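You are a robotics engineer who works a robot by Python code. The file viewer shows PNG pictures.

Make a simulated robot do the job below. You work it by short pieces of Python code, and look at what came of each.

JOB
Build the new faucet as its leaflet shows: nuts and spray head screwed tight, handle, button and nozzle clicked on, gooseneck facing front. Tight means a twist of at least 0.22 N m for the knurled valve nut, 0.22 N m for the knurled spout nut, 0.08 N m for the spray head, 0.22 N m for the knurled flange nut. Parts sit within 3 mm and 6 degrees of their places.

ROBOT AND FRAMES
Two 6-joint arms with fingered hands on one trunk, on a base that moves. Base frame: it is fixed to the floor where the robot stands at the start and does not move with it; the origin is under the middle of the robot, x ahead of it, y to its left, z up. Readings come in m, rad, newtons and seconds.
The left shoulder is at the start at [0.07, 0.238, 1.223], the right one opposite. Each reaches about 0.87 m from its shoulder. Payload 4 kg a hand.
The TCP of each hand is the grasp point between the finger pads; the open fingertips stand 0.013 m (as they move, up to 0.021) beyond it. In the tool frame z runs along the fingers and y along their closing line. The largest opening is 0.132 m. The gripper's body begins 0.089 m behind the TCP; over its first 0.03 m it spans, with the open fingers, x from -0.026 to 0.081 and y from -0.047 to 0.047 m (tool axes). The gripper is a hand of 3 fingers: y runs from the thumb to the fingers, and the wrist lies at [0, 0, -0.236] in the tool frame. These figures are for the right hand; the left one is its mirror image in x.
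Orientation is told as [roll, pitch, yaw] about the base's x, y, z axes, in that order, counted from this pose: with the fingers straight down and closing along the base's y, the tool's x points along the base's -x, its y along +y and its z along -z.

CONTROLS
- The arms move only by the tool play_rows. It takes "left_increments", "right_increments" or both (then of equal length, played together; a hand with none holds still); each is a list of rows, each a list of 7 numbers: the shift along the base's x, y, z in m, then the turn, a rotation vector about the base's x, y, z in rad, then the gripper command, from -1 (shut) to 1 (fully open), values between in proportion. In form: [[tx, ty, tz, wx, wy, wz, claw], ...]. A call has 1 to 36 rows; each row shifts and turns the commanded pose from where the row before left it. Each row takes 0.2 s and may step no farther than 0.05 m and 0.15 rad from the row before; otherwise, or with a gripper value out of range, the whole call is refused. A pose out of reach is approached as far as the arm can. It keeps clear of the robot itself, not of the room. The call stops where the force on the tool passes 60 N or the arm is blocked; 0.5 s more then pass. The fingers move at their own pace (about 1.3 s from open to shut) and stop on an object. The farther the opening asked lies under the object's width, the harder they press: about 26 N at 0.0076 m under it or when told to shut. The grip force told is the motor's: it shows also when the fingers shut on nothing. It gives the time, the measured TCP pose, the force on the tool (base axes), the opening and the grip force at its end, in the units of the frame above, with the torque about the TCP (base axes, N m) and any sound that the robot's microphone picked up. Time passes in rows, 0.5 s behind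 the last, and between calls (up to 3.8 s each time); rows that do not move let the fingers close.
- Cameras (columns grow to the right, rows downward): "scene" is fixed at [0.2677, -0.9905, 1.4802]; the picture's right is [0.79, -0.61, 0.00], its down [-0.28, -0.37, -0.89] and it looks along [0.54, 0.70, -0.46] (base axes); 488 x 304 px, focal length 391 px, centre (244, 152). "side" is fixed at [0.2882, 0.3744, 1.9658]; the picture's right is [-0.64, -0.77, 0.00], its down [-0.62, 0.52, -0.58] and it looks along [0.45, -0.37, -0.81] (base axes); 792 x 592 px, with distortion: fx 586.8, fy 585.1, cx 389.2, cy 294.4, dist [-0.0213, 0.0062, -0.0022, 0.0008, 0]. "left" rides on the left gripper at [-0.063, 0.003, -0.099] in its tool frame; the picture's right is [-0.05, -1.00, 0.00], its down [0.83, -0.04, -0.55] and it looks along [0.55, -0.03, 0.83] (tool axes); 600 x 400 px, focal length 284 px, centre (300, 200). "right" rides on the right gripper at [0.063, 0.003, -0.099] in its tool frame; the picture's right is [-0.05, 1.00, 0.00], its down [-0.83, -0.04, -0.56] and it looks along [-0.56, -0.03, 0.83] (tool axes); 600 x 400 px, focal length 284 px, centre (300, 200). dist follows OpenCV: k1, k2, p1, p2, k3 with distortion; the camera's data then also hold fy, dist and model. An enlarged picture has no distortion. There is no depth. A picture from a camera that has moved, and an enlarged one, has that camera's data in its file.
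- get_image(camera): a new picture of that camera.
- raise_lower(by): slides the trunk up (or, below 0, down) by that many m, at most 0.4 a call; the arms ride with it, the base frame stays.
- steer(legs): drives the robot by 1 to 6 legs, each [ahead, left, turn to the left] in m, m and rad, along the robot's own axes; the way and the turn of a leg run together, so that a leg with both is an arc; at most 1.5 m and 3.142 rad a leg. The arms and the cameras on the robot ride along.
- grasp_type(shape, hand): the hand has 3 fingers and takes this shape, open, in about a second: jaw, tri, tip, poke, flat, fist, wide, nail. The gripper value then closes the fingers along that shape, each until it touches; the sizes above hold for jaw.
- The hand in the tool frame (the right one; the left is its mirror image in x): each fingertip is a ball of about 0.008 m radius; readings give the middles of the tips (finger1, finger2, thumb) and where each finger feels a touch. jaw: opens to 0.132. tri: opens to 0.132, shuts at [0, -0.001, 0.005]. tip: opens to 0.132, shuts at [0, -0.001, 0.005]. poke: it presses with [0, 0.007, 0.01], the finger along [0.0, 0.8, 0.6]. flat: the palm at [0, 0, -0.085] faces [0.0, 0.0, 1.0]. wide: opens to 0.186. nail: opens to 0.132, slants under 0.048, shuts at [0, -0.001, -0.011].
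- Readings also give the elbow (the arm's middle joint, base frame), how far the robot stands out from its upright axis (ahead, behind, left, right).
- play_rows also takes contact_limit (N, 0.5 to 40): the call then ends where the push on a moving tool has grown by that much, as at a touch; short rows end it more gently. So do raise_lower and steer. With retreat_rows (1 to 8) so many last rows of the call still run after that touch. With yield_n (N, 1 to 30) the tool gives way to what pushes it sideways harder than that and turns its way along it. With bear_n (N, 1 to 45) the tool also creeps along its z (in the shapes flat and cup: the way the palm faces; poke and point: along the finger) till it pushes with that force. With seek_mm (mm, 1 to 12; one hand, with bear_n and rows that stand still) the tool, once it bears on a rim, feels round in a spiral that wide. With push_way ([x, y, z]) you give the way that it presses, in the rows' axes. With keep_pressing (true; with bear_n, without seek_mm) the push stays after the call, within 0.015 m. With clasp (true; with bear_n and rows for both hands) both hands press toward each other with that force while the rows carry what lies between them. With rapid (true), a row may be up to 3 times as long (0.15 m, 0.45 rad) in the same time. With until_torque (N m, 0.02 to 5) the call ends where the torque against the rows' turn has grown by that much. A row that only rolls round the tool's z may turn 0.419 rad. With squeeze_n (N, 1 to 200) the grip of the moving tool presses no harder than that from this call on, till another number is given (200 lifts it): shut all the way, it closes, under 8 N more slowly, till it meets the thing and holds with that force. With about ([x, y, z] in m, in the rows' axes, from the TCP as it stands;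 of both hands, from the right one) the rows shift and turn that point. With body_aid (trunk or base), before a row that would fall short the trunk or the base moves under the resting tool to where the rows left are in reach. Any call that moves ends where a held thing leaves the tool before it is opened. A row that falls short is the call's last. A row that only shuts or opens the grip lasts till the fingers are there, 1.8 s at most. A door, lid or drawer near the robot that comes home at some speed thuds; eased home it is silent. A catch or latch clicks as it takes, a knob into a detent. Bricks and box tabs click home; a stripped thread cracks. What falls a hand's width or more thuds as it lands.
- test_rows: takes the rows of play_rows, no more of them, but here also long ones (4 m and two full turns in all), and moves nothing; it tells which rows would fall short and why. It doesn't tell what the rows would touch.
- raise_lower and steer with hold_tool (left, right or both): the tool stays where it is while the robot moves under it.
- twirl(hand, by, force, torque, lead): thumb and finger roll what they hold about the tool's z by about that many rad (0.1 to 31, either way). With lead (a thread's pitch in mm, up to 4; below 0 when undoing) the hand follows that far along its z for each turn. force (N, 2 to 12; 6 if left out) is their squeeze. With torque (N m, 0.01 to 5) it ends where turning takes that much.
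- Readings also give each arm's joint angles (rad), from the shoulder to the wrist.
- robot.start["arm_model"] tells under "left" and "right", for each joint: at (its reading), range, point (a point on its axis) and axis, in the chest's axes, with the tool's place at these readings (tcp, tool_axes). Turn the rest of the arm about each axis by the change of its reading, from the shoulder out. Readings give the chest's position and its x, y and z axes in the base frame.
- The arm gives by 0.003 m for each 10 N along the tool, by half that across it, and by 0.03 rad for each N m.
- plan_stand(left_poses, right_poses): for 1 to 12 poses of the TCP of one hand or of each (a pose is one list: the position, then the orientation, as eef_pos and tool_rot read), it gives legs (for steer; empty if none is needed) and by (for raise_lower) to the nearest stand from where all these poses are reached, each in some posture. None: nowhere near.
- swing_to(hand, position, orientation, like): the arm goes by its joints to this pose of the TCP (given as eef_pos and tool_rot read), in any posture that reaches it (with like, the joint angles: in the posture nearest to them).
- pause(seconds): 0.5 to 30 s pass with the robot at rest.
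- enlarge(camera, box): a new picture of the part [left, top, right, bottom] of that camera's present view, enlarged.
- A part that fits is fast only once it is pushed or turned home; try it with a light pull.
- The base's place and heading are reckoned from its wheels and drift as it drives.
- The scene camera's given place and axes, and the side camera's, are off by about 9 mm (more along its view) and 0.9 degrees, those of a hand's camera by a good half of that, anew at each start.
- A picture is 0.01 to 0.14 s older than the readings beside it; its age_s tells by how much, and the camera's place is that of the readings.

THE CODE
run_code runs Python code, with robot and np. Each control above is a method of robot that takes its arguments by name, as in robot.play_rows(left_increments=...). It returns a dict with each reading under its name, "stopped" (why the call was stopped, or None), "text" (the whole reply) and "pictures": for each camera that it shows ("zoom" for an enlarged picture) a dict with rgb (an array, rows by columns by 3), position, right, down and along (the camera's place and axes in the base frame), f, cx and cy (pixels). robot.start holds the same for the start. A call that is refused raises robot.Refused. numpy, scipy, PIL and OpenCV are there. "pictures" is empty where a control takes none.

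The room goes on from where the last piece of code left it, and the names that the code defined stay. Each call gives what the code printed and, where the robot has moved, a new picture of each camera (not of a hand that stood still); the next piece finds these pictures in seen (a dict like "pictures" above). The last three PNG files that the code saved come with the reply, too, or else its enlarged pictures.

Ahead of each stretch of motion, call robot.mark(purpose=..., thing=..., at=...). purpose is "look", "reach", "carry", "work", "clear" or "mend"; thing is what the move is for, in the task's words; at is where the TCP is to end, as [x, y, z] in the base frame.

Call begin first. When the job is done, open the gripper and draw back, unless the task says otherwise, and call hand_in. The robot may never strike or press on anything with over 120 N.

Request:
begin()

```text
The code runs in /workdir/runs/start0.
time_s: 0.0
left_eef_pos: [0.4099, 0.3611, 1.1596]
left_tool_rot: [-0.001, 0.003, 0.0]
left_wrist_force: [-0.3, 0.2, 0.3]
left_moment: [-0.02, -0.02, 0.01]
left_width: 0.1317
left_grasp_force: 0.0
left_shape: jaw
left_fingertips: [[-0.012, 0.0738, 0.0056], [0.0122, 0.0743, 0.0044], [-0.0002, -0.075, 0.0038]]
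left_joint angles: [-0.038, 2.557, 0.0, 1.972, -0.632, 1.201, -1.337]
left_elbow: [0.1091, 0.4147, 1.4904]
right_eef_pos: [0.3802, -0.3659, 1.1603]
right_tool_rot: [0.0, 0.003, 0.001]
right_wrist_force: [0.0, 0.3, -0.3]
right_moment: [0.01, -0.01, 0.02]
right_width: 0.1318
right_grasp_force: 0.1
right_shape: jaw
right_fingertips: [[0.0122, 0.0742, 0.0053], [-0.0113, 0.0743, 0.0048], [-0.0002, -0.0749, 0.004]]
right_joint angles: [0.087, 2.429, 0.0, 2.068, -0.747, 1.283, 1.902]
right_elbow: [0.0784, -0.4479, 1.4683]
trunk travel left (down, up): [-0.668, 0.272]
robot x, y, heading: [-0.0005, -0.0027, -0.001]
stands out: [0.498, 0.235, 0.486, 0.524]
chest position: [0.0023, -0.0, 1.2235]
chest axes: [[1.0, 0.0, -0.0016], [0.0, 1.0, 0.0001], [0.0016, -0.0001, 1.0]]
at 0 s; pictures: scene, right, left, side
```

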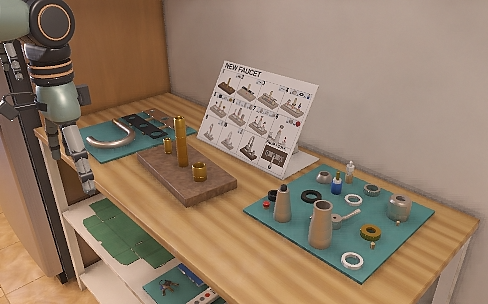

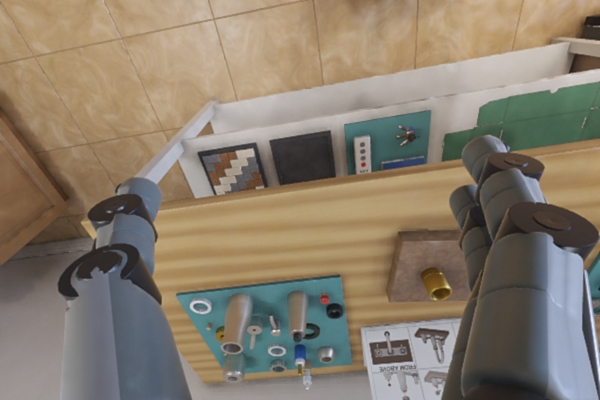

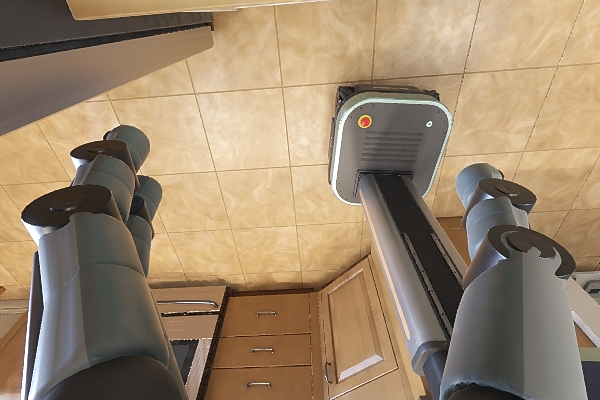

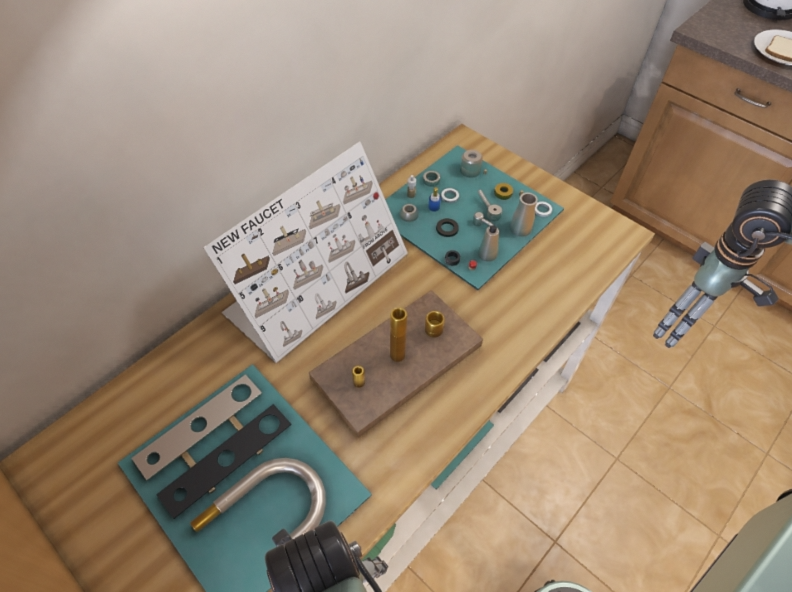

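```python
import os
from PIL import Image
print(robot.start.keys())
for k,v in robot.start['pictures'].items():
    print(k,{a:b for a,b in v.items() if a!='rgb'})
print(robot.start['arm_model'])
def zoom(cam,box,name=None):
    r=robot.enlarge(camera=cam,box=box)
    p=r['pictures']['zoom']
    if name: Image.fromarray(p['rgb']).save(name)
    return p
z1=zoom('scene',[195,55,325,185],'z1.png')
z2=zoom('side',[195,135,415,365],'z2.png')
print({a:b for a,b in z1.items() if a!='rgb'},z1['rgb'].shape)
```

```text
dict_keys(['stopped', 'text', 'time_s', 'left_eef_pos', 'left_tool_rot', 'left_wrist_force', 'left_moment', 'left_width', 'left_grasp_force', 'left_shape', 'left_fingertips', 'left_joint angles', 'left_elbow', 'right_eef_pos', 'right_tool_rot', 'right_wrist_force', 'right_moment', 'right_width', 'right_grasp_force', 'right_shape', 'right_fingertips', 'right_joint angles', 'right_elbow', 'trunk travel left (down, up)', 'robot x, y, heading', 'stands out', 'chest position', 'chest axes', 'pictures', 'arm_model'])
scene {'position': array([ 0.2677, -0.9905,  1.4802]), 'right': array([ 0.7938, -0.6082,  0.    ]), 'down': array([-0.2814, -0.3673, -0.8865]), 'along': array([ 0.5392,  0.7037, -0.4627]), 'f': 390.8, 'cx': 244.0, 'cy': 152.0, 'age_s': 0.099}
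right {'position': array([ 0.3169, -0.3624,  1.261 ]), 'right': array([0.0522, 0.9987, 0.    ]), 'down': array([ 0.8309, -0.0435,  0.5548]), 'along': array([ 0.554, -0.029, -0.832]), 'f': 283.5, 'cx': 300.0, 'cy': 200.0, 'age_s': 0.11}
left {'position': array([0.4733, 0.3647, 1.2574]), 'right': array([ 5.090e-02, -9.987e-01,  9.000e-04]), 'down': array([-0.8309, -0.0419,  0.5547]), 'along': array([-0.554 , -0.029 , -0.8321]), 'f': 283.5, 'cx': 300.0, 'cy': 200.0, 'age_s': 0.094}
side {'position': array([0.2882, 0.3744, 1.9658]), 'right': array([-0.6431, -0.7658,  0.    ]), 'down': array([-0.6223,  0.5226, -0.5827]), 'along': array([ 0.4462, -0.3747, -0.8127]), 'f': 586.8, 'cx': 389.2, 'cy': 294.4, 'fy': 585.1, 'dist': array([-0.0213,  0.0062, -0.0022,  0.0008,  0.    ]), 'model': 'radial', 'age_s': 0.118}
{'left': {'at': [-0.03805, 2.55726, 0.0, 1.97257, -0.63251, 1.20096, -1.33745], 'range': [[-1.15192, 2.96706], [-0.40143, 2.56563], [0.0, 0.0], [0.03491, 2.51327], [-2.86234, 2.86234], [-2.00713, 2.00713], [-3.00197, 3.00197]], 'point': [[0.068, 0.168, 0.0005], [0.068, 0.2378, 0.0005], [0.0709, 0.2908, 0.0807], [0.1076, 0.4146, 0.2666], [0.2118, 0.408, 0.2529], [0.4066, 0.3617, 0.1758], [0.4067, 0.3617, 0.1208]], 'axis': [[0.0, -1.0, 0.0001], [0.9993, 0.0, -0.0364], [0.0, 0.0, 0.0], [-0.0201, 0.8341, -0.5513], [-0.9079, 0.2157, 0.3594], [0.2313, 0.9729, 0.0004], [-0.0023, 0.0001, 1.0]], 'slides': [False, False, False, False, False, False, False], 'tcp': [0.4071, 0.3617, -0.0606], 'tool_axes': [[-1.0, 0.0, -0.0023], [0.0, 1.0, -0.0001], [0.0023, -0.0001, -1.0]]}, 'right': {'at': [0.08692, 2.42897, 0.0, 2.06891, -0.74648, 1.28212, 1.90223], 'range': [[-1.15192, 2.96706], [-0.40143, 2.56563], [0.0, 0.0], [0.03491, 2.51327], [-2.86234, 2.86234], [-2.00713, 2.00713], [-3.00197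, 3.00197]], 'point': [[0.068, -0.1678, 0.0006], [0.068, -0.2376, 0.0006], [0.0616, -0.3005, 0.073], [0.0764, -0.4472, 0.2448], [0.1804, -0.4328, 0.2374], [0.375, -0.3658, 0.1768], [0.3751, -0.3658, 0.1218]], 'axis': [[0.0, -1.0, 0.0001], [-0.9961, 0.0, -0.0884], [0.0, 0.0, 0.0], [-0.0578, 0.7567, 0.6513], [0.907, 0.3124, -0.2825], [-0.3257, 0.9455, -0.0002], [0.0023, 0.0006, -1.0]], 'slides': [False, False, False, False, False, False, False], 'tcp': [0.3755, -0.3657, -0.0596], 'tool_axes': [[-1.0, -0.0003, -0.0023], [-0.0003, 1.0, 0.0006], [0.0023, 0.0006, -1.0]]}}
{'position': array([ 0.2677, -0.9905,  1.4802]), 'right': array([ 0.7938, -0.6082,  0.    ]), 'down': array([-0.2814, -0.3673, -0.8865]), 'along': array([ 0.5392,  0.7037, -0.4627]), 'f': 913.8, 'cx': 206.6, 'cy': 226.8, 'age_s': 0.099} (304, 488, 3)
at 0 s; pictures: z1.png, z2.png
```

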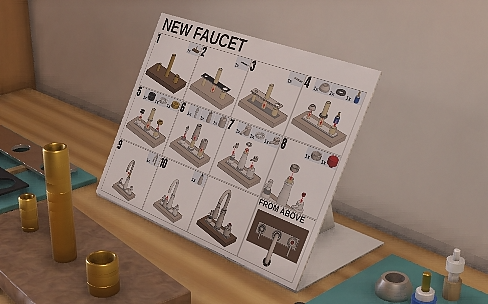

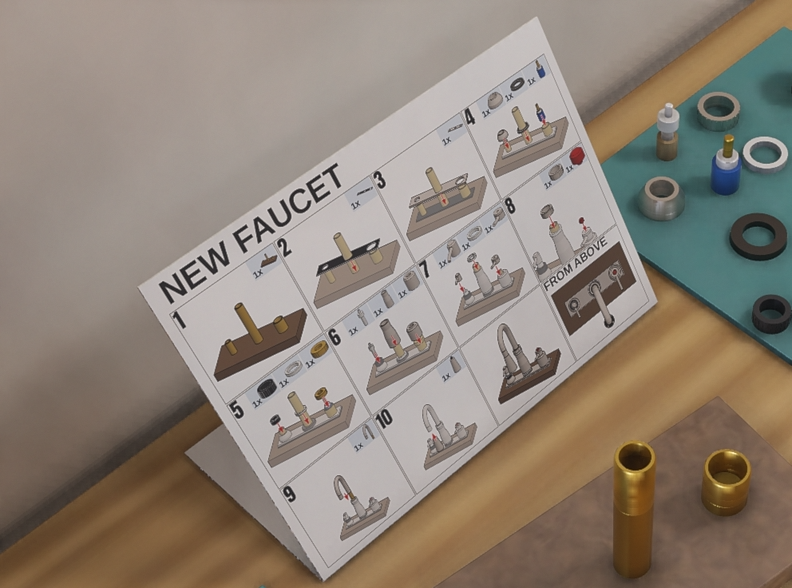

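```python
import cv2
def ray(p,u,v):
    if 'dist' in p and p.get('dist') is not None:
        K=np.array([[p['f'],0,p['cx']],[0,p.get('fy',p['f']),p['cy']],[0,0,1.]])
        xy=cv2.undistortPoints(np.array([[[u,v]]],float),K,np.array(p['dist'],float))[0,0]
        x,y=xy
    else:
        x=(u-p['cx'])/p['f']; y=(v-p['cy'])/p.get('fy',p['f'])
    d=np.array(p['along'])+x*np.array(p['right'])+y*np.array(p['down'])
    return np.array(p['position'],float),d/np.linalg.norm(d)
def proj(p,P):
    P=np.atleast_2d(np.array(P,float))-p['position']
    c=np.stack([P@p['right'],P@p['down'],P@p['along']],1)
    x=c[:,0]/c[:,2];y=c[:,1]/c[:,2]
    if 'dist' in p and p.get('dist') is not None:
        k1,k2,p1,p2,k3=p['dist'];r2=x*x+y*y
        rad=1+k1*r2+k2*r2*r2+k3*r2**3
        x,y=x*rad+2*p1*x*y+p2*(r2+2*x*x), y*rad+p1*(r2+2*y*y)+2*p2*x*y
    return np.stack([p['cx']+p['f']*x,p['cy']+p.get('fy',p['f'])*y],1)
def tri(*obs):
    A=np.zeros((3,3));b=np.zeros(3);rs=[]
    for p,u,v in obs:
        o,d=ray(p,u,v);M=np.eye(3)-np.outer(d,d);A+=M;b+=M@o;rs.append((o,d))
    X=np.linalg.solve(A,b)
    return X,[float(np.linalg.norm(np.cross(X-o,d))) for o,d in rs]
def onz(p,u,v,z):
    o,d=ray(p,u,v);return o+d*(z-o[2])/d[2]
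np.set_printoptions(precision=4,suppress=True,linewidth=160)
S0=robot.start['pictures']
# leaflet corners
cs_side=[(138,287),(538,17),(657,302),(323,580)]
cs_sc=[(162,14),(381,70),(296,290),(97,193)]
LC=[]
for a,b in zip(cs_side,cs_sc):
    X,e=tri((z2,*a),(z1,*b));LC.append(X);print(X,e)
tiles=[]
for (cx,cy) in [(255,250),(310,215),(360,180),(275,300),(330,260),(375,225),(290,330),(340,300),(385,255)]:
    tiles.append(zoom('side',[cx-66,cy-49,cx+66,cy+49]))
# rectification
W,H=2000,1400
z2c=np.array(cs_side,np.float32)
Hm=cv2.getPerspectiveTransform(np.array([[0,0],[W,0],[W,H],[0,H]],np.float32),z2c)
def Kof(p): return np.array([[p['f'],0,p['cx']],[0,p.get('fy',p['f']),p['cy']],[0,0,1.]])
acc=np.zeros((H,W,3));wt=np.zeros((H,W,1))
for t in tiles:
    M=Kof(t)@np.linalg.inv(Kof(z2))@Hm
    im=cv2.warpPerspective(t['rgb'],M,(W,H),flags=cv2.INTER_CUBIC|cv2.WARP_INVERSE_MAP)
    m=cv2.warpPerspective(np.pad(np.ones((t['rgb'].shape[0]-8,t['rgb'].shape[1]-8)),4),M,(W,H),flags=cv2.INTER_NEAREST|cv2.WARP_INVERSE_MAP)[...,None]
    acc+=im*m;wt+=m
leaf=(acc/np.maximum(wt,1)).astype(np.uint8)
Image.fromarray(leaf).save('leaf.png')
Image.fromarray(leaf[150:1000,:1020]).save('leafA.png')
Image.fromarray(leaf[150:1000,980:]).save('leafB.png')
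print(tiles[0]['f'])
```

```text
[1.0731 0.1792 1.112 ] [0.003522249522758035, 0.0035222495227579696]
[ 1.1171 -0.2385  1.1179] [0.005261880143834177, 0.005261880143833814]
[ 0.9714 -0.2553  0.8552] [0.006165665117366225, 0.0061656651173660065]
[0.9252 0.1623 0.8507] [0.005691464616002227, 0.005691464616001982]
3500.0
at 0 s; pictures: leaf.png, leafA.png, leafB.png
```

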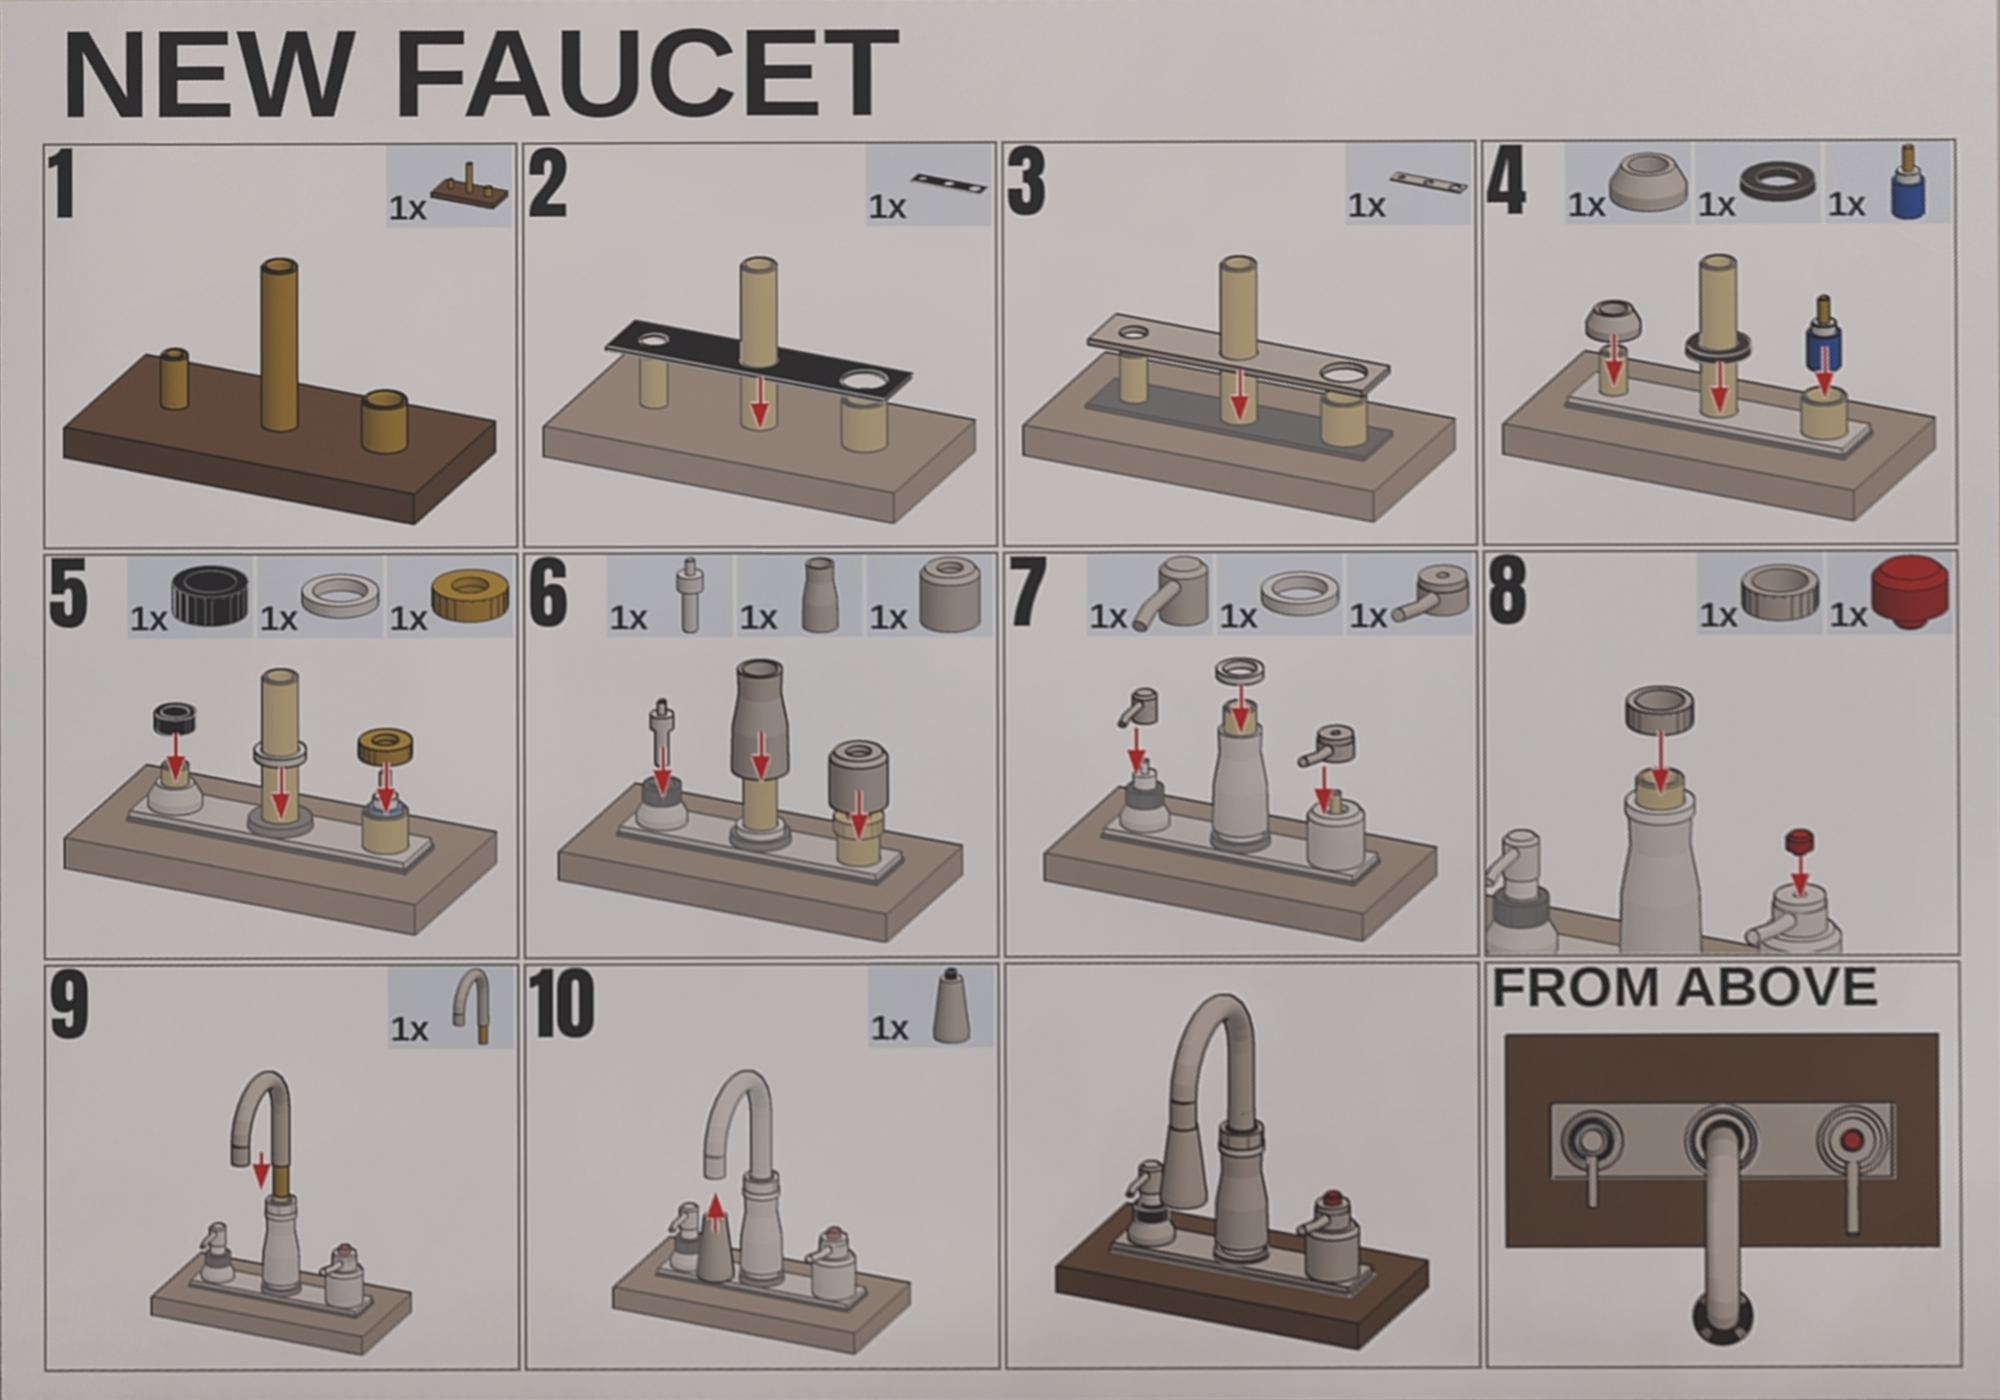

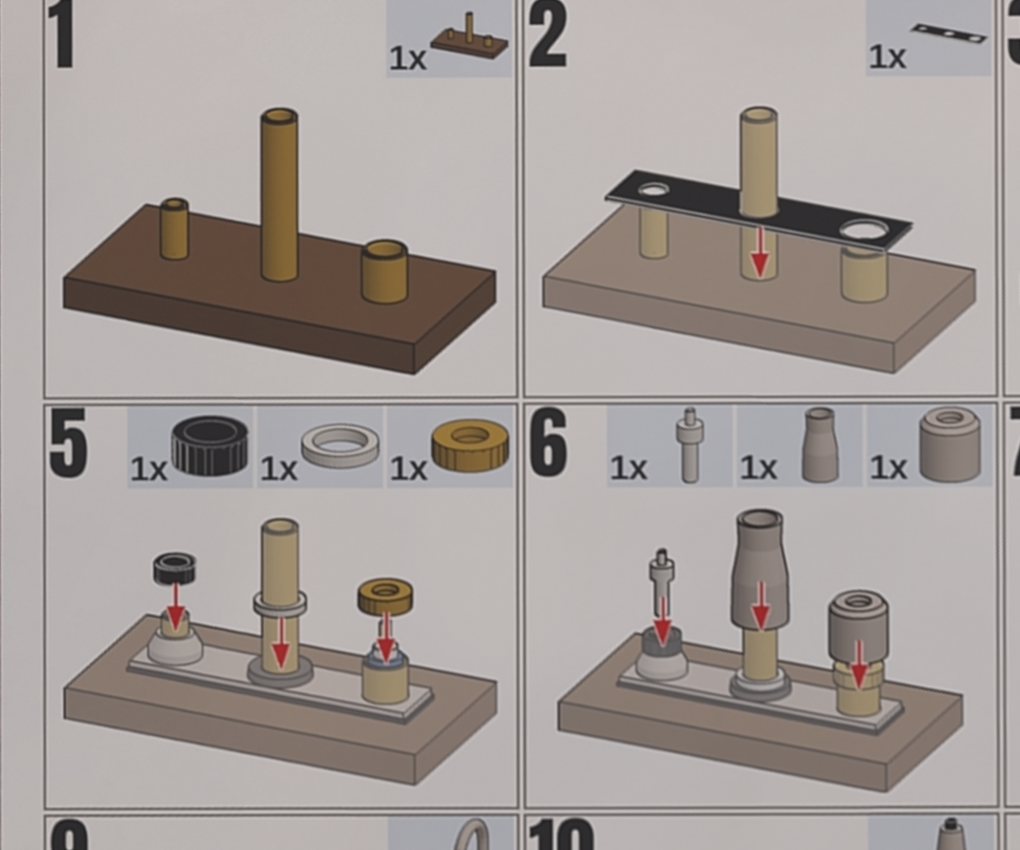

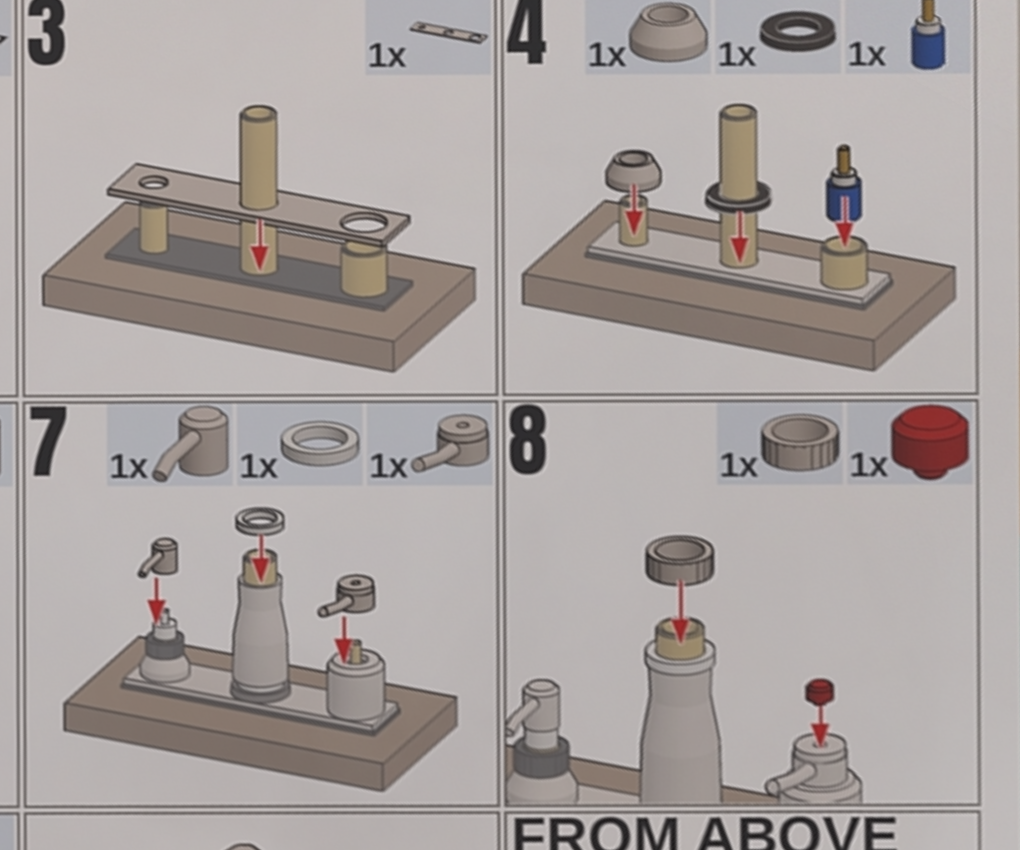

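```python
Z={}
Z['s_r1']=zoom('side',[385,140,517,239],'a.png')
Z['s_r2']=zoom('side',[430,180,562,279],'b.png')
Z['c_r']=zoom('scene',[255,155,425,275],'c.png')
Image.open('c.png').resize((976,608),Image.LANCZOS).save('c.png')
```

```text
at 0 s; pictures: a.png, b.png, c.png
```

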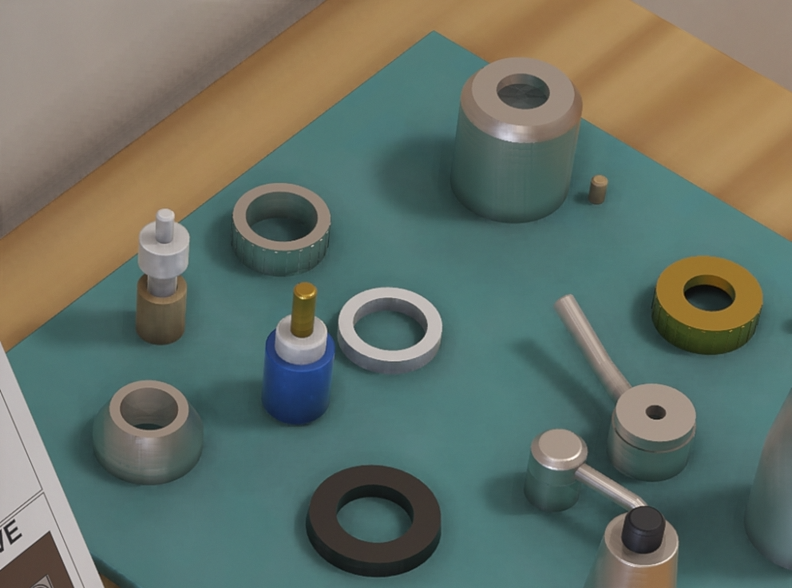

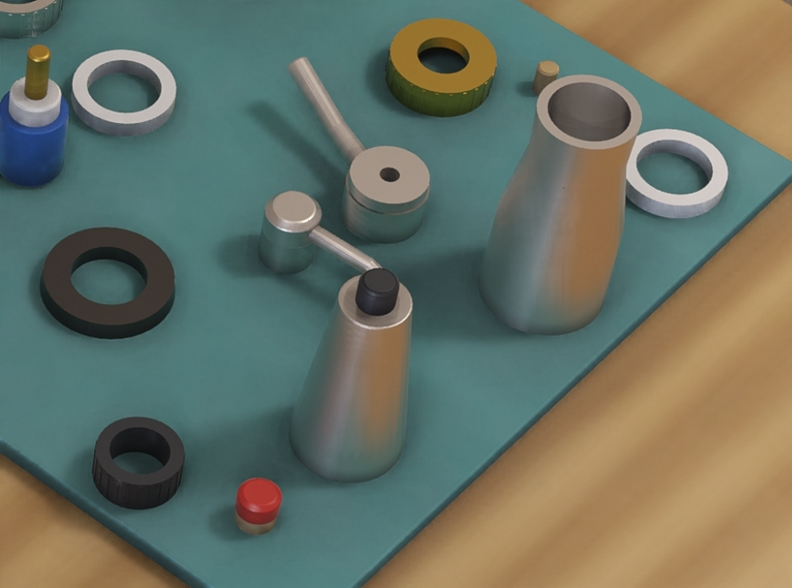

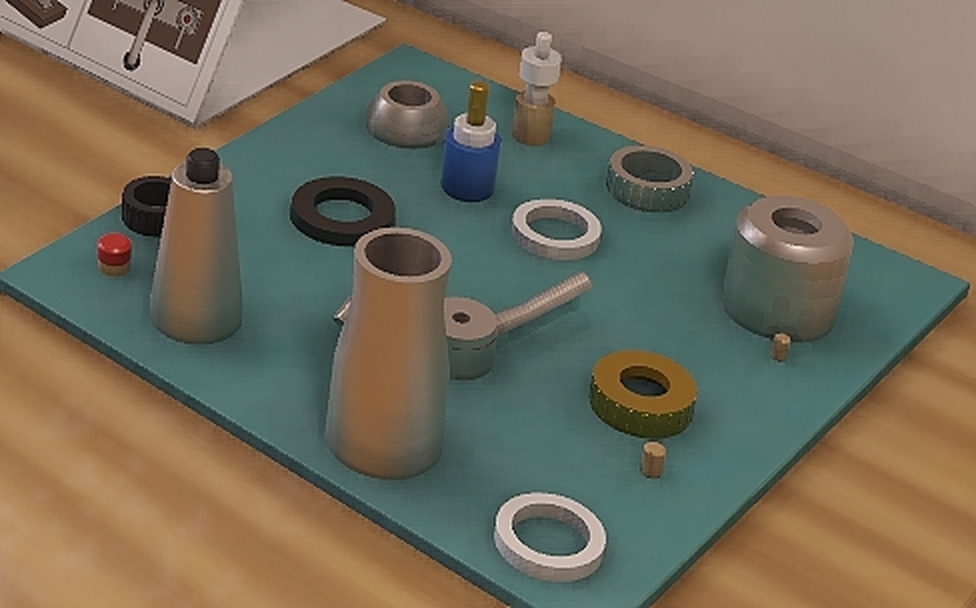

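```python
Z['s_l']=zoom('side',[115,360,375,555],'a.png')
Z['s_b']=zoom('side',[300,285,495,440],'b.png')
Z['c_l']=zoom('scene',[70,100,245,210],'c.png')
Image.open('c.png').resize((976,608),Image.LANCZOS).save('c.png')
```

```text
at 0 s; pictures: a.png, b.png, c.png
```

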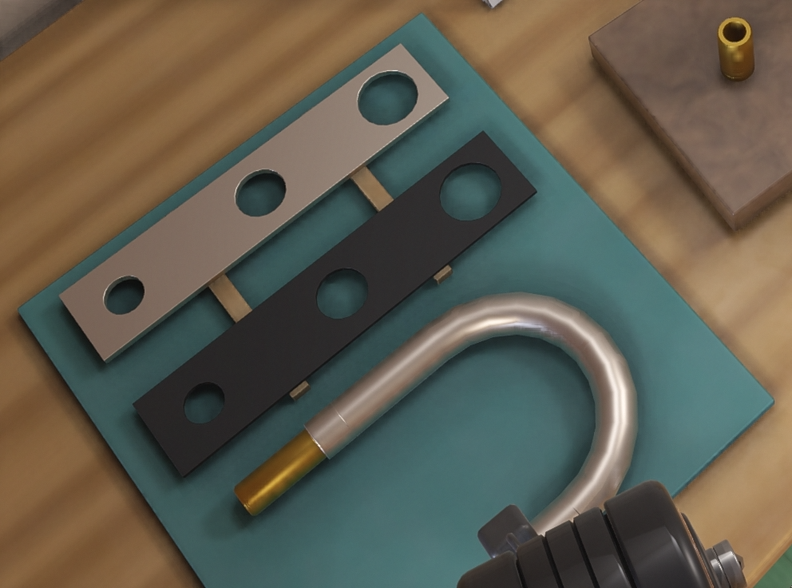

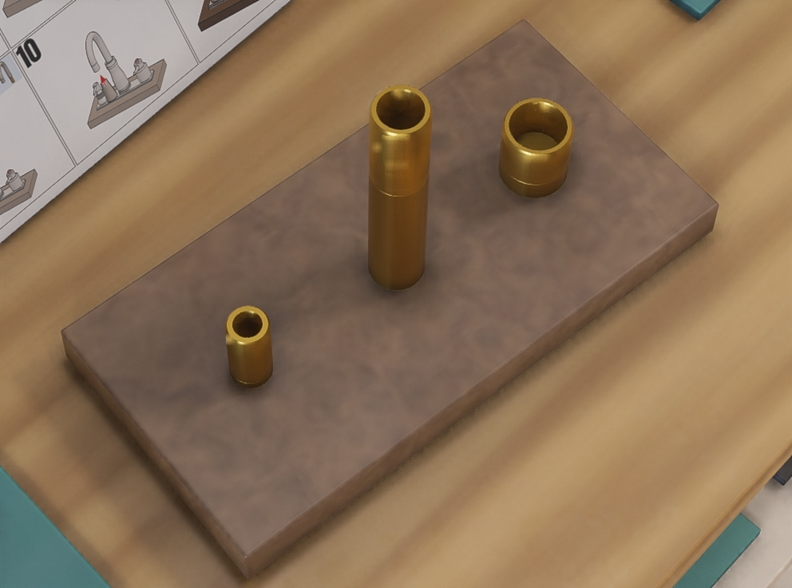

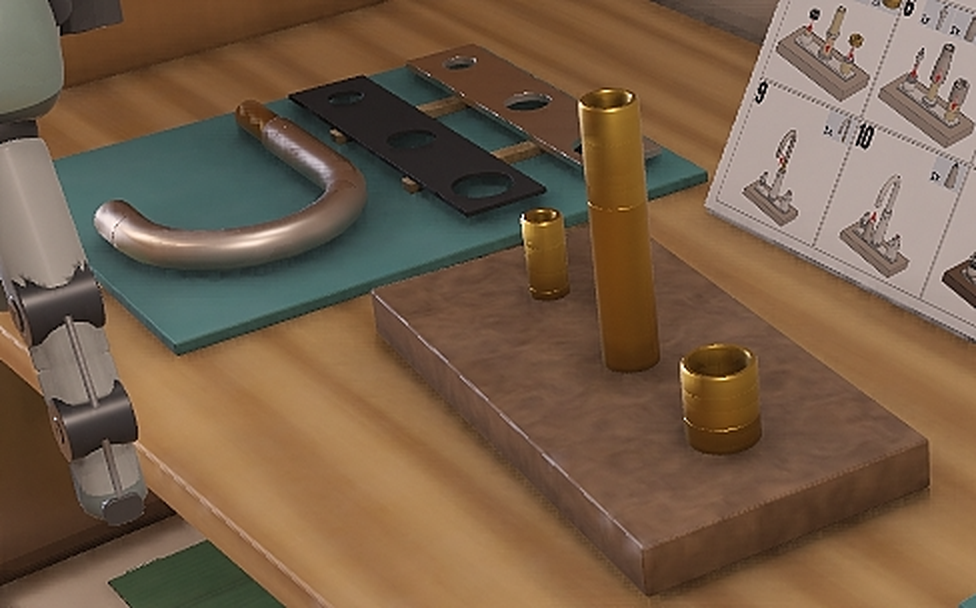

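```python
Z['r_r']=zoom('right',[170,265,370,398],'a.png')
Z['r_b']=zoom('right',[350,220,500,320],'b.png')
Z['s_f']=zoom('side',[620,270,752,369],'c.png')
for k in ['r_r','r_b']: print({a:b for a,b in Z[k].items() if a!='rgb'})
```

```text
{'position': array([ 0.3169, -0.3624,  1.261 ]), 'right': array([0.0522, 0.9987, 0.    ]), 'down': array([ 0.8309, -0.0435,  0.5548]), 'along': array([ 0.554, -0.029, -0.832]), 'f': 850.6, 'cx': 390.0, 'cy': -194.5, 'age_s': 0.11}
{'position': array([ 0.3169, -0.3624,  1.261 ]), 'right': array([0.0522, 0.9987, 0.    ]), 'down': array([ 0.8309, -0.0435,  0.5548]), 'along': array([ 0.554, -0.029, -0.832]), 'f': 1134.1, 'cx': -200.0, 'cy': -80.0, 'age_s': 0.11}
at 0 s; pictures: a.png, b.png, c.png
```

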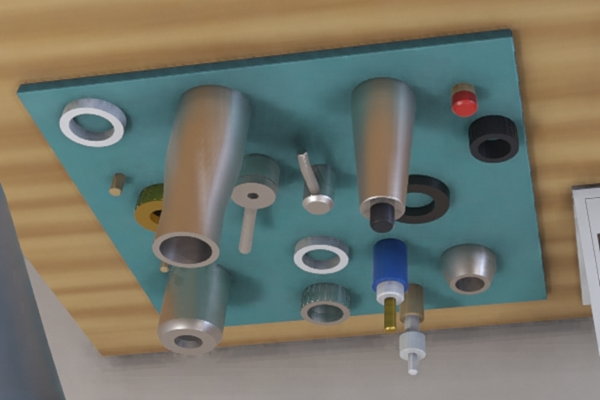

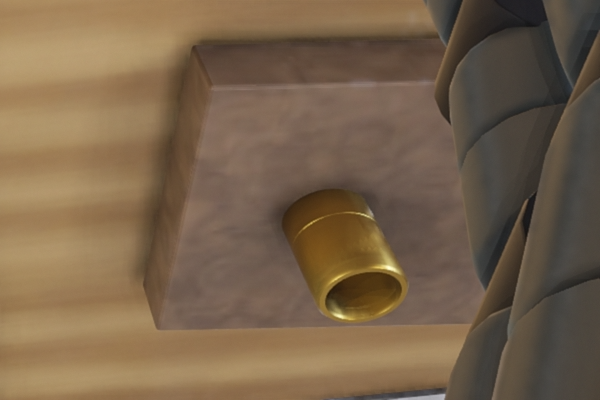

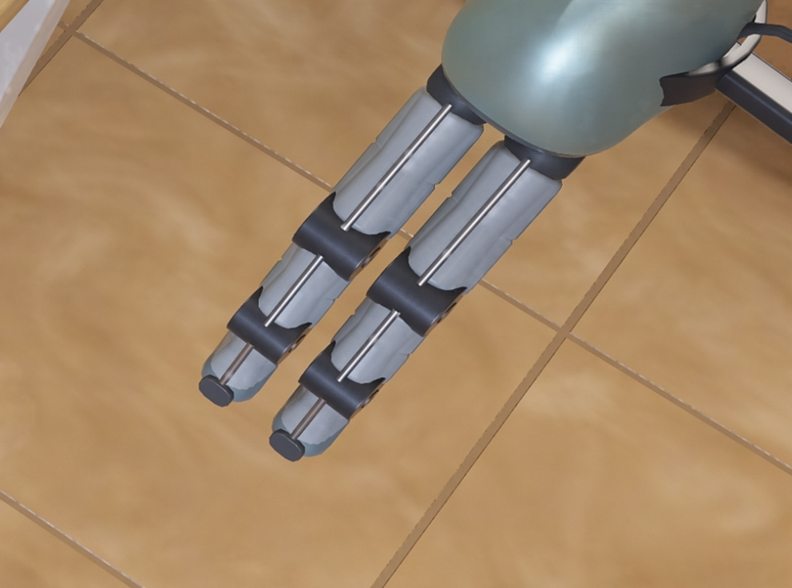

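```python
from scipy.optimize import least_squares
from scipy.spatial.transform import Rotation as Rot
OBS=[]  # (cam, pic, name, u, v, sigma px)
def meta(p): return {a:b for a,b in p.items() if a!='rgb'}
def add(cam,p,d,scale=1.0,sig=1.5):
    for n,(u,v) in d.items():
        OBS.append((cam,p,n,(u+0.5)/scale if scale!=1 else u+0.5,(v+0.5)/scale if scale!=1 else v+0.5,sig))
add('side',z2,{'L0':(138,287),'L1':(538,17),'L2':(657,302),'L3':(323,580)},sig=2)
add('scene',z1,{'L0':(162,14),'L1':(381,70),'L2':(296,290),'L3':(97,193)},sig=1.5)
add('side',Z['s_r1'],{'mR_fr':(433,31),'dome':(523,90),'snut':(281,216),'pump':(166,214),'cart':(305,289),'w1':(390,320),'flange':(149,408),'rub':(374,510),'vnut':(708,289),'handle':(655,412),'noz':(559,444),'spray':(645,519),'peg1':(599,181)})
add('side',Z['s_r2'],{'vnut':(442,54),'body':(589,111),'w2':(677,167),'handle':(389,174),'noz':(293,206),'spray':(379,281),'rub':(107,275),'fnut':(139,450),'btn':(259,492),'w1':(124,85),'peg2':(547,67),'lever':(299,63)})
add('scene',Z['c_r'],{'mR_fl':(407,45),'mR_fr':(969,287),'dome':(795,219),'snut':(650,164),'pump':(544,36),'cart':(479,86),'w1':(557,223),'flange':(407,94),'rub':(342,201),'vnut':(644,379),'handle':(460,317),'spray':(203,155),'peg1':(781,338),'peg2':(654,448),'body':(403,254),'w2':(550,529),'btn':(114,242),'lever':(587,279)},scale=2,sig=1)
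add('right',Z['r_r'],{'mR_nr':(17,93),'mR_nl':(513,37),'mR_fl':(546,298),'w2':(93,126),'body':(186,249),'dome':(188,341),'handle':(253,195),'noz':(318,205),'spray':(382,224),'w1':(321,259),'snut':(325,312),'cart':(390,328),'pump':(413,372),'flange':(470,284),'fnut':(493,147),'btn':(464,107),'peg2':(116,191),'lever':(245,251)},sig=1.2)
add('side',Z['s_b'],{'B_fr':(524,19),'B_nr':(718,205),'B_nl':(248,556),'B_fl':(62,331),'PL':(247,324),'PM':(400,109),'PR':(538,125)})
add('scene',Z['c_l'],{'B_nl':(373,291),'B_nr':(644,548),'B_fr':(928,441),'PL':(542,215),'PM':(608,98),'PR':(719,360),'mL_nr':(177,346),'mL_fr':(709,174),'g_nr':(468,213),'g_fr':(546,190),'g_nl':(290,94),'g_fl':(364,76),'gL':(346,98),'gM':(411,139),'gR':(483,185),'pL':(459,63),'pM':(528,101),'p_nl':(406,60),'p_fl':(474,44)},scale=2,sig=1)
add('side',Z['s_l'],{'mL_fr':(421,13),'mL_nr':(774,401),'mL_fl':(19,309),'g_nr':(537,190),'g_fr':(484,130),'g_nl':(183,474),'g_fl':(134,405),'gL':(204,402),'gM':(342,293),'gR':(471,191),'pL':(124,294),'pM':(260,192),'pR':(388,97),'p_nl':(104,360),'p_fl':(60,296),'p_fr':(402,43),'p_nr':(449,96)})
add('right',Z['r_b'],{'B_nr':(211,87),'B_fr':(158,329),'PR':(363,294)},sig=1.5)
CAMS=['scene','side','right','left']
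CAL={c:np.zeros(6) for c in CAMS}
def corr(p,c):
    q=dict(p)
    R=np.stack([p['right'],p['down'],p['along']],1)
    U,_,Vt=np.linalg.svd(R);R=U@Vt
    R2=R@Rot.from_rotvec(c[3:]).as_matrix()
    q['position']=np.array(p['position'])+R@c[:3]
    q['right'],q['down'],q['along']=R2.T
    return q
PT={}
LEVEL=[['mR_fr','mR_fl','mL_nr','mL_fr'],['B_fr','B_nr','B_nl','B_fl'],['g_nr','g_fr','g_nl','g_fl','gL','gM','gR'],['pL','pM','pR','p_nl','p_fl','p_fr','p_nr'],['w1','w2'],['L0','L1'],['L2','L3']]
LEVEL[0]+=['mR_nr','mR_nl','mL_fl']
KNOWN={}
def bundle(verbose=True):
    names=sorted({o[2] for o in OBS})
    x0=[]
    for n in names:
        ob=[(corr(o[1],CAL[o[0]]),o[3],o[4]) for o in OBS if o[2]==n]
        if n in PT: x0.append(PT[n])
        elif n in KNOWN: x0.append(KNOWN[n][0])
        elif len({o[0] for o in OBS if o[2]==n})>1 : x0.append(tri(*ob)[0])
        else: x0.append(onz(*ob[0],0.87))
    x0=np.concatenate([np.concatenate([CAL[c] for c in CAMS]),np.ravel(x0)])
    idx={n:i for i,n in enumerate(names)}
    groups={}
    for o in OBS: groups.setdefault((o[0],id(o[1])),[]).append(o)
    G=[(k[0],g[0][1],np.array([idx[o[2]] for o in g]),np.array([[o[3],o[4]] for o in g]),np.array([o[5] for o in g]),g) for k,g in groups.items()]
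    def res(x,det=False):
        cal={c:x[6*i:6*i+6] for i,c in enumerate(CAMS)};P=x[24:].reshape(-1,3);r=[]
        for cam,p,ii,uv,sg,g in G:
            e=(proj(corr(p,cal[cam]),P[ii])-uv)
            if det:
                for o,ee in zip(g,e):
                    if np.linalg.norm(ee)>2.2*o[5]: print('  big',cam,o[2],ee)
            r.append((e/sg[:,None]).ravel())
        for c in CAMS:
            s=np.array([.005,.005,.009,.009,.009,.009])*(1 if c in('scene','side') else .6)
            r.append(cal[c]/s)
        for L in LEVEL:
            zz=np.array([P[idx[n],2] for n in L if n in idx])
            if len(zz)>1: r.append((zz-zz.mean())/0.0003)
        for n,(X,s) in KNOWN.items():
            if n in idx: r.append((P[idx[n]]-X)/s)
        r.append((P[:,2]-0.9)/2)
        return np.concatenate(r)
    s=least_squares(res,x0,loss='soft_l1',x_scale=0.001)
    for i,c in enumerate(CAMS): CAL[c]=s.x[6*i:6*i+6]
    for n in names: PT[n]=s.x[24:].reshape(-1,3)[idx[n]]
    if verbose:
        res(s.x,True);print('cost',s.cost,len(s.fun)-len(s.x))
        for c in CAMS: print(c,CAL[c])
    return s
bundle()
for n in PT: print(n,PT[n])
```

```text
cost 13.238405071113275 161
scene [-0.0011  0.001   0.0004  0.0045 -0.0101  0.0021]
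side [-0.0007 -0.0005 -0.      0.0021  0.     -0.0014]
right [-0.0002  0.0002 -0.0004 -0.0024 -0.0012  0.0001]
left [ 0. -0. -0. -0. -0.  0.]
B_fl [0.835  0.1315 0.8909]
B_fr [ 0.8293 -0.2044  0.8909]
B_nl [0.6679 0.1337 0.8909]
B_nr [ 0.662  -0.2014  0.8908]
L0 [1.0611 0.182  1.123 ]
L1 [ 1.1098 -0.2328  1.123 ]
L2 [ 0.9639 -0.2501  0.863 ]
L3 [0.9145 0.1645 0.863 ]
PL [0.7504 0.0667 0.942 ]
PM [ 0.7484 -0.0346  1.0486]
PR [ 0.7466 -0.1362  0.9368]
body [ 0.8394 -0.5188  0.9722]
btn [ 0.8286 -0.3375  0.8833]
cart [ 1.0323 -0.4006  0.9343]
dome [ 1.0717 -0.5705  0.9221]
flange [ 1.0537 -0.3338  0.8907]
fnut [ 0.8762 -0.3165  0.8824]
gL [0.7859 0.4589 0.8796]
gM [0.7914 0.3578 0.8796]
gR [0.797  0.256  0.8796]
g_fl [0.8127 0.4928 0.8795]
g_fr [0.8281 0.225  0.8795]
g_nl [0.7554 0.4894 0.8796]
g_nr [0.7696 0.2219 0.8796]
handle [ 0.9132 -0.4974  0.8916]
lever [ 0.9852 -0.5151  0.8929]
mL_fl [0.923  0.5231 0.8652]
mL_fr [0.9416 0.2071 0.8652]
mL_nr [0.564  0.1859 0.8653]
mR_fl [ 1.1331 -0.2628  0.8652]
mR_fr [ 1.1717 -0.6181  0.8652]
mR_nl [ 0.7778 -0.3026  0.8652]
mR_nr [ 0.8192 -0.6604  0.8652]
noz [ 0.924  -0.4498  0.8951]
pL [0.8789 0.4651 0.8825]
pM [0.8849 0.364  0.8825]
pR [0.89   0.2623 0.8825]
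p_fl [0.9046 0.4969 0.8825]
p_fr [0.9195 0.2328 0.8825]
p_nl [0.8484 0.4942 0.8825]
p_nr [0.8638 0.2298 0.8825]
peg1 [ 1.0385 -0.5931  0.8783]
peg2 [ 0.9202 -0.607   0.8807]
pump [ 1.1039 -0.3854  0.9353]
rub [ 0.9574 -0.376   0.8772]
snut [ 1.1101 -0.4621  0.8839]
spray [ 0.834  -0.3949  0.9632]
vnut [ 0.9545 -0.5754  0.8832]
w1 [ 1.0356 -0.4597  0.8759]
w2 [ 0.8454 -0.6089  0.8759]
at 0 s; pictures: none, as the robot has not moved
```

```python
def C(cam,p): return corr(p,CAL[cam])
sd=C('side',S0['side']);sc=C('scene',S0['scene']);rt=C('right',S0['right']);lf=C('left',S0['left'])
for uv in [(655,237),(463,124),(400,520),(0,462),(60,560)]: print('side',uv,onz(sd,*uv,0.86))
for uv in [(33,131),(168,92),(479,220),(180,304)]: print('scene',uv,onz(sc,*uv,0.86))
for uv in [(85,222),(300,182),(590,138)]: print('right',uv,onz(rt,*uv,0.86))
print('shelf')
for uv in [(218,104),(570,43)]: 
    for z in [0.1,0.2,0.3]: print(z,onz(rt,*uv,z))
print('base')
for z in [0.1,0.2,0.3]:
    print([onz(lf,*uv,z) for uv in [(340,95),(450,100),(425,205),(335,200),(390,92)]])
a=zoom('left',[300,60,490,230],'a.png')
a=zoom('scene',[0,150,240,304],'b.png')
a=zoom('side',[360,220,720,592],'c.png')
```

```text
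side (655, 237) [ 0.6069 -0.7625  0.86  ]
side (463, 124) [ 1.2342 -0.7016  0.86  ]
side (400, 520) [0.4961 0.1743 0.86  ]
side (0, 462) [1.0748 0.702  0.86  ]
side (60, 560) [0.8269 0.6816 0.86  ]
scene (33, 131) [0.4435 0.6147 0.86  ]
scene (168, 92) [1.0773 0.7157 0.86  ]
scene (479, 220) [ 1.2337 -0.7026  0.86  ]
scene (180, 304) [ 0.4922 -0.4743  0.86  ]
right (85, 222) [ 0.6129 -0.7662  0.86  ]
right (300, 182) [ 0.5502 -0.3754  0.86  ]
right (590, 138) [0.4974 0.0587 0.86  ]
shelf
0.1 [ 0.6129 -0.7096  0.1   ]
0.2 [ 0.5874 -0.6797  0.2   ]
0.3 [ 0.5619 -0.6499  0.3   ]
0.1 [0.4667 0.6    0.1   ]
0.2 [0.4538 0.5172 0.2   ]
0.3 [0.4409 0.4343 0.3   ]
base
[array([0.2066, 0.1924, 0.1   ]), array([ 0.2097, -0.2467,  0.1   ]), array([-0.2959, -0.2973,  0.1   ]), array([-0.2887,  0.1528,  0.1   ]), array([ 0.2278, -0.0016,  0.1   ])]
[array([0.2297, 0.2073, 0.2   ]), array([ 0.2325, -0.1939,  0.2   ]), array([-0.2294, -0.2401,  0.2   ]), array([-0.2228,  0.1711,  0.2   ]), array([0.249 , 0.0301, 0.2   ])]
[array([0.2527, 0.2222, 0.3   ]), array([ 0.2553, -0.141 ,  0.3   ]), array([-0.163 , -0.1829,  0.3   ]), array([-0.157 ,  0.1894,  0.3   ]), array([0.2702, 0.0617, 0.3   ])]
at 0 s; pictures: a.png, b.png, c.png
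```

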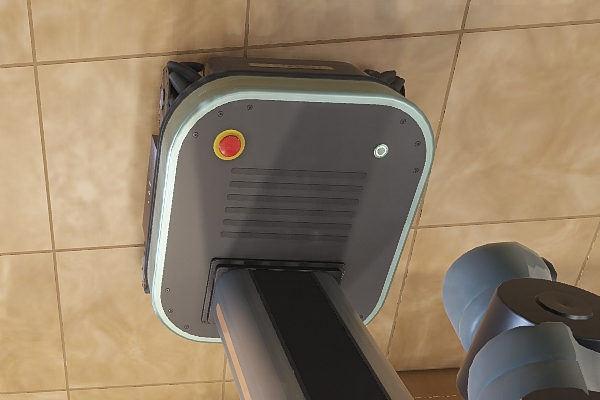

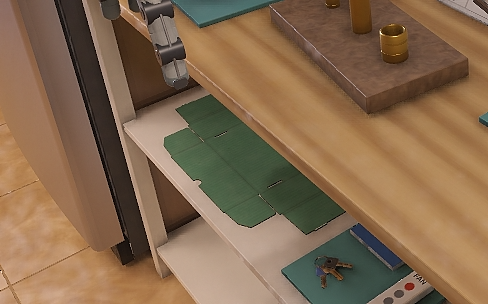

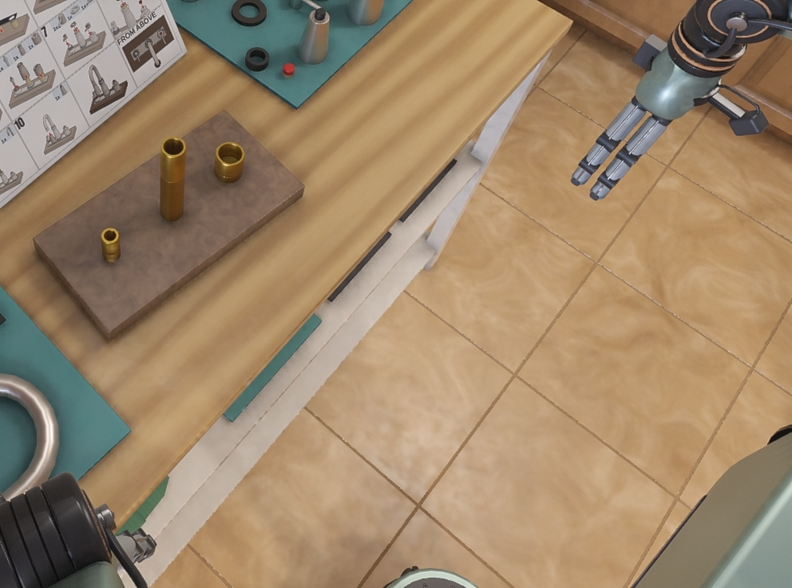

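```python
def Rtool(rpy): return Rot.from_euler('xyz',rpy).as_matrix()@np.diag([-1.,1,-1])
def rpy_of(R): return Rot.from_matrix(R@np.diag([-1.,1,-1])).as_euler('xyz')
def draw(p,polys,scale=1,name='a.png',pts=None):
    im=cv2.resize(p['rgb'],None,fx=scale,fy=scale,interpolation=cv2.INTER_CUBIC) if scale!=1 else p['rgb'].copy()
    im=np.ascontiguousarray(im)
    for P,col in polys:
        uv=(proj(p,P)*scale-0.5)*16
        cv2.polylines(im,[np.clip(uv,-1e6,1e6).astype(np.int32)],False,col,1,cv2.LINE_AA,4)
    for n,P in (pts or {}).items():
        u,v=proj(p,P)[0]*scale-0.5
        if abs(u)<1e4 and abs(v)<1e4:
            cv2.circle(im,(int(u*16),int(v*16)),24,(255,0,255),-1,cv2.LINE_AA,4)
            cv2.putText(im,n,(int(u)+4,int(v)-3),0,0.4,(255,255,0),1,cv2.LINE_AA)
    if name: Image.fromarray(im).save(name)
    return im
st=robot.start
Rr=Rtool(st['right_tool_rot']);pr=np.array(st['right_eef_pos'])
h1=C('side',zoom('side',[630,170,792,355]));h2=C('scene',zoom('scene',[0,20,150,200]))
pl=[]
for z in [0,-0.089,-0.119,-0.15,-0.18,-0.236]:
    pl.append((pr+np.array([[-.09,0,z],[.09,0,z]])@Rr.T,(255,0,0)))
for x in [-.08,-.06,-.04,0,.04,.081]:
    pl.append((pr+np.array([[x,0,0],[x,0,-.236]])@Rr.T,(0,255,0)))
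tips={str(i):pr+Rr@np.array(t) for i,t in enumerate(st['right_fingertips'])}
draw(h1,pl,1.5,'a.png',tips);draw(h2,pl,2.5,'b.png',tips)
h3=C('right',zoom('right',[100,20,600,260],'c.png'))
```

```text
at 0 s; pictures: a.png, b.png, c.png
```

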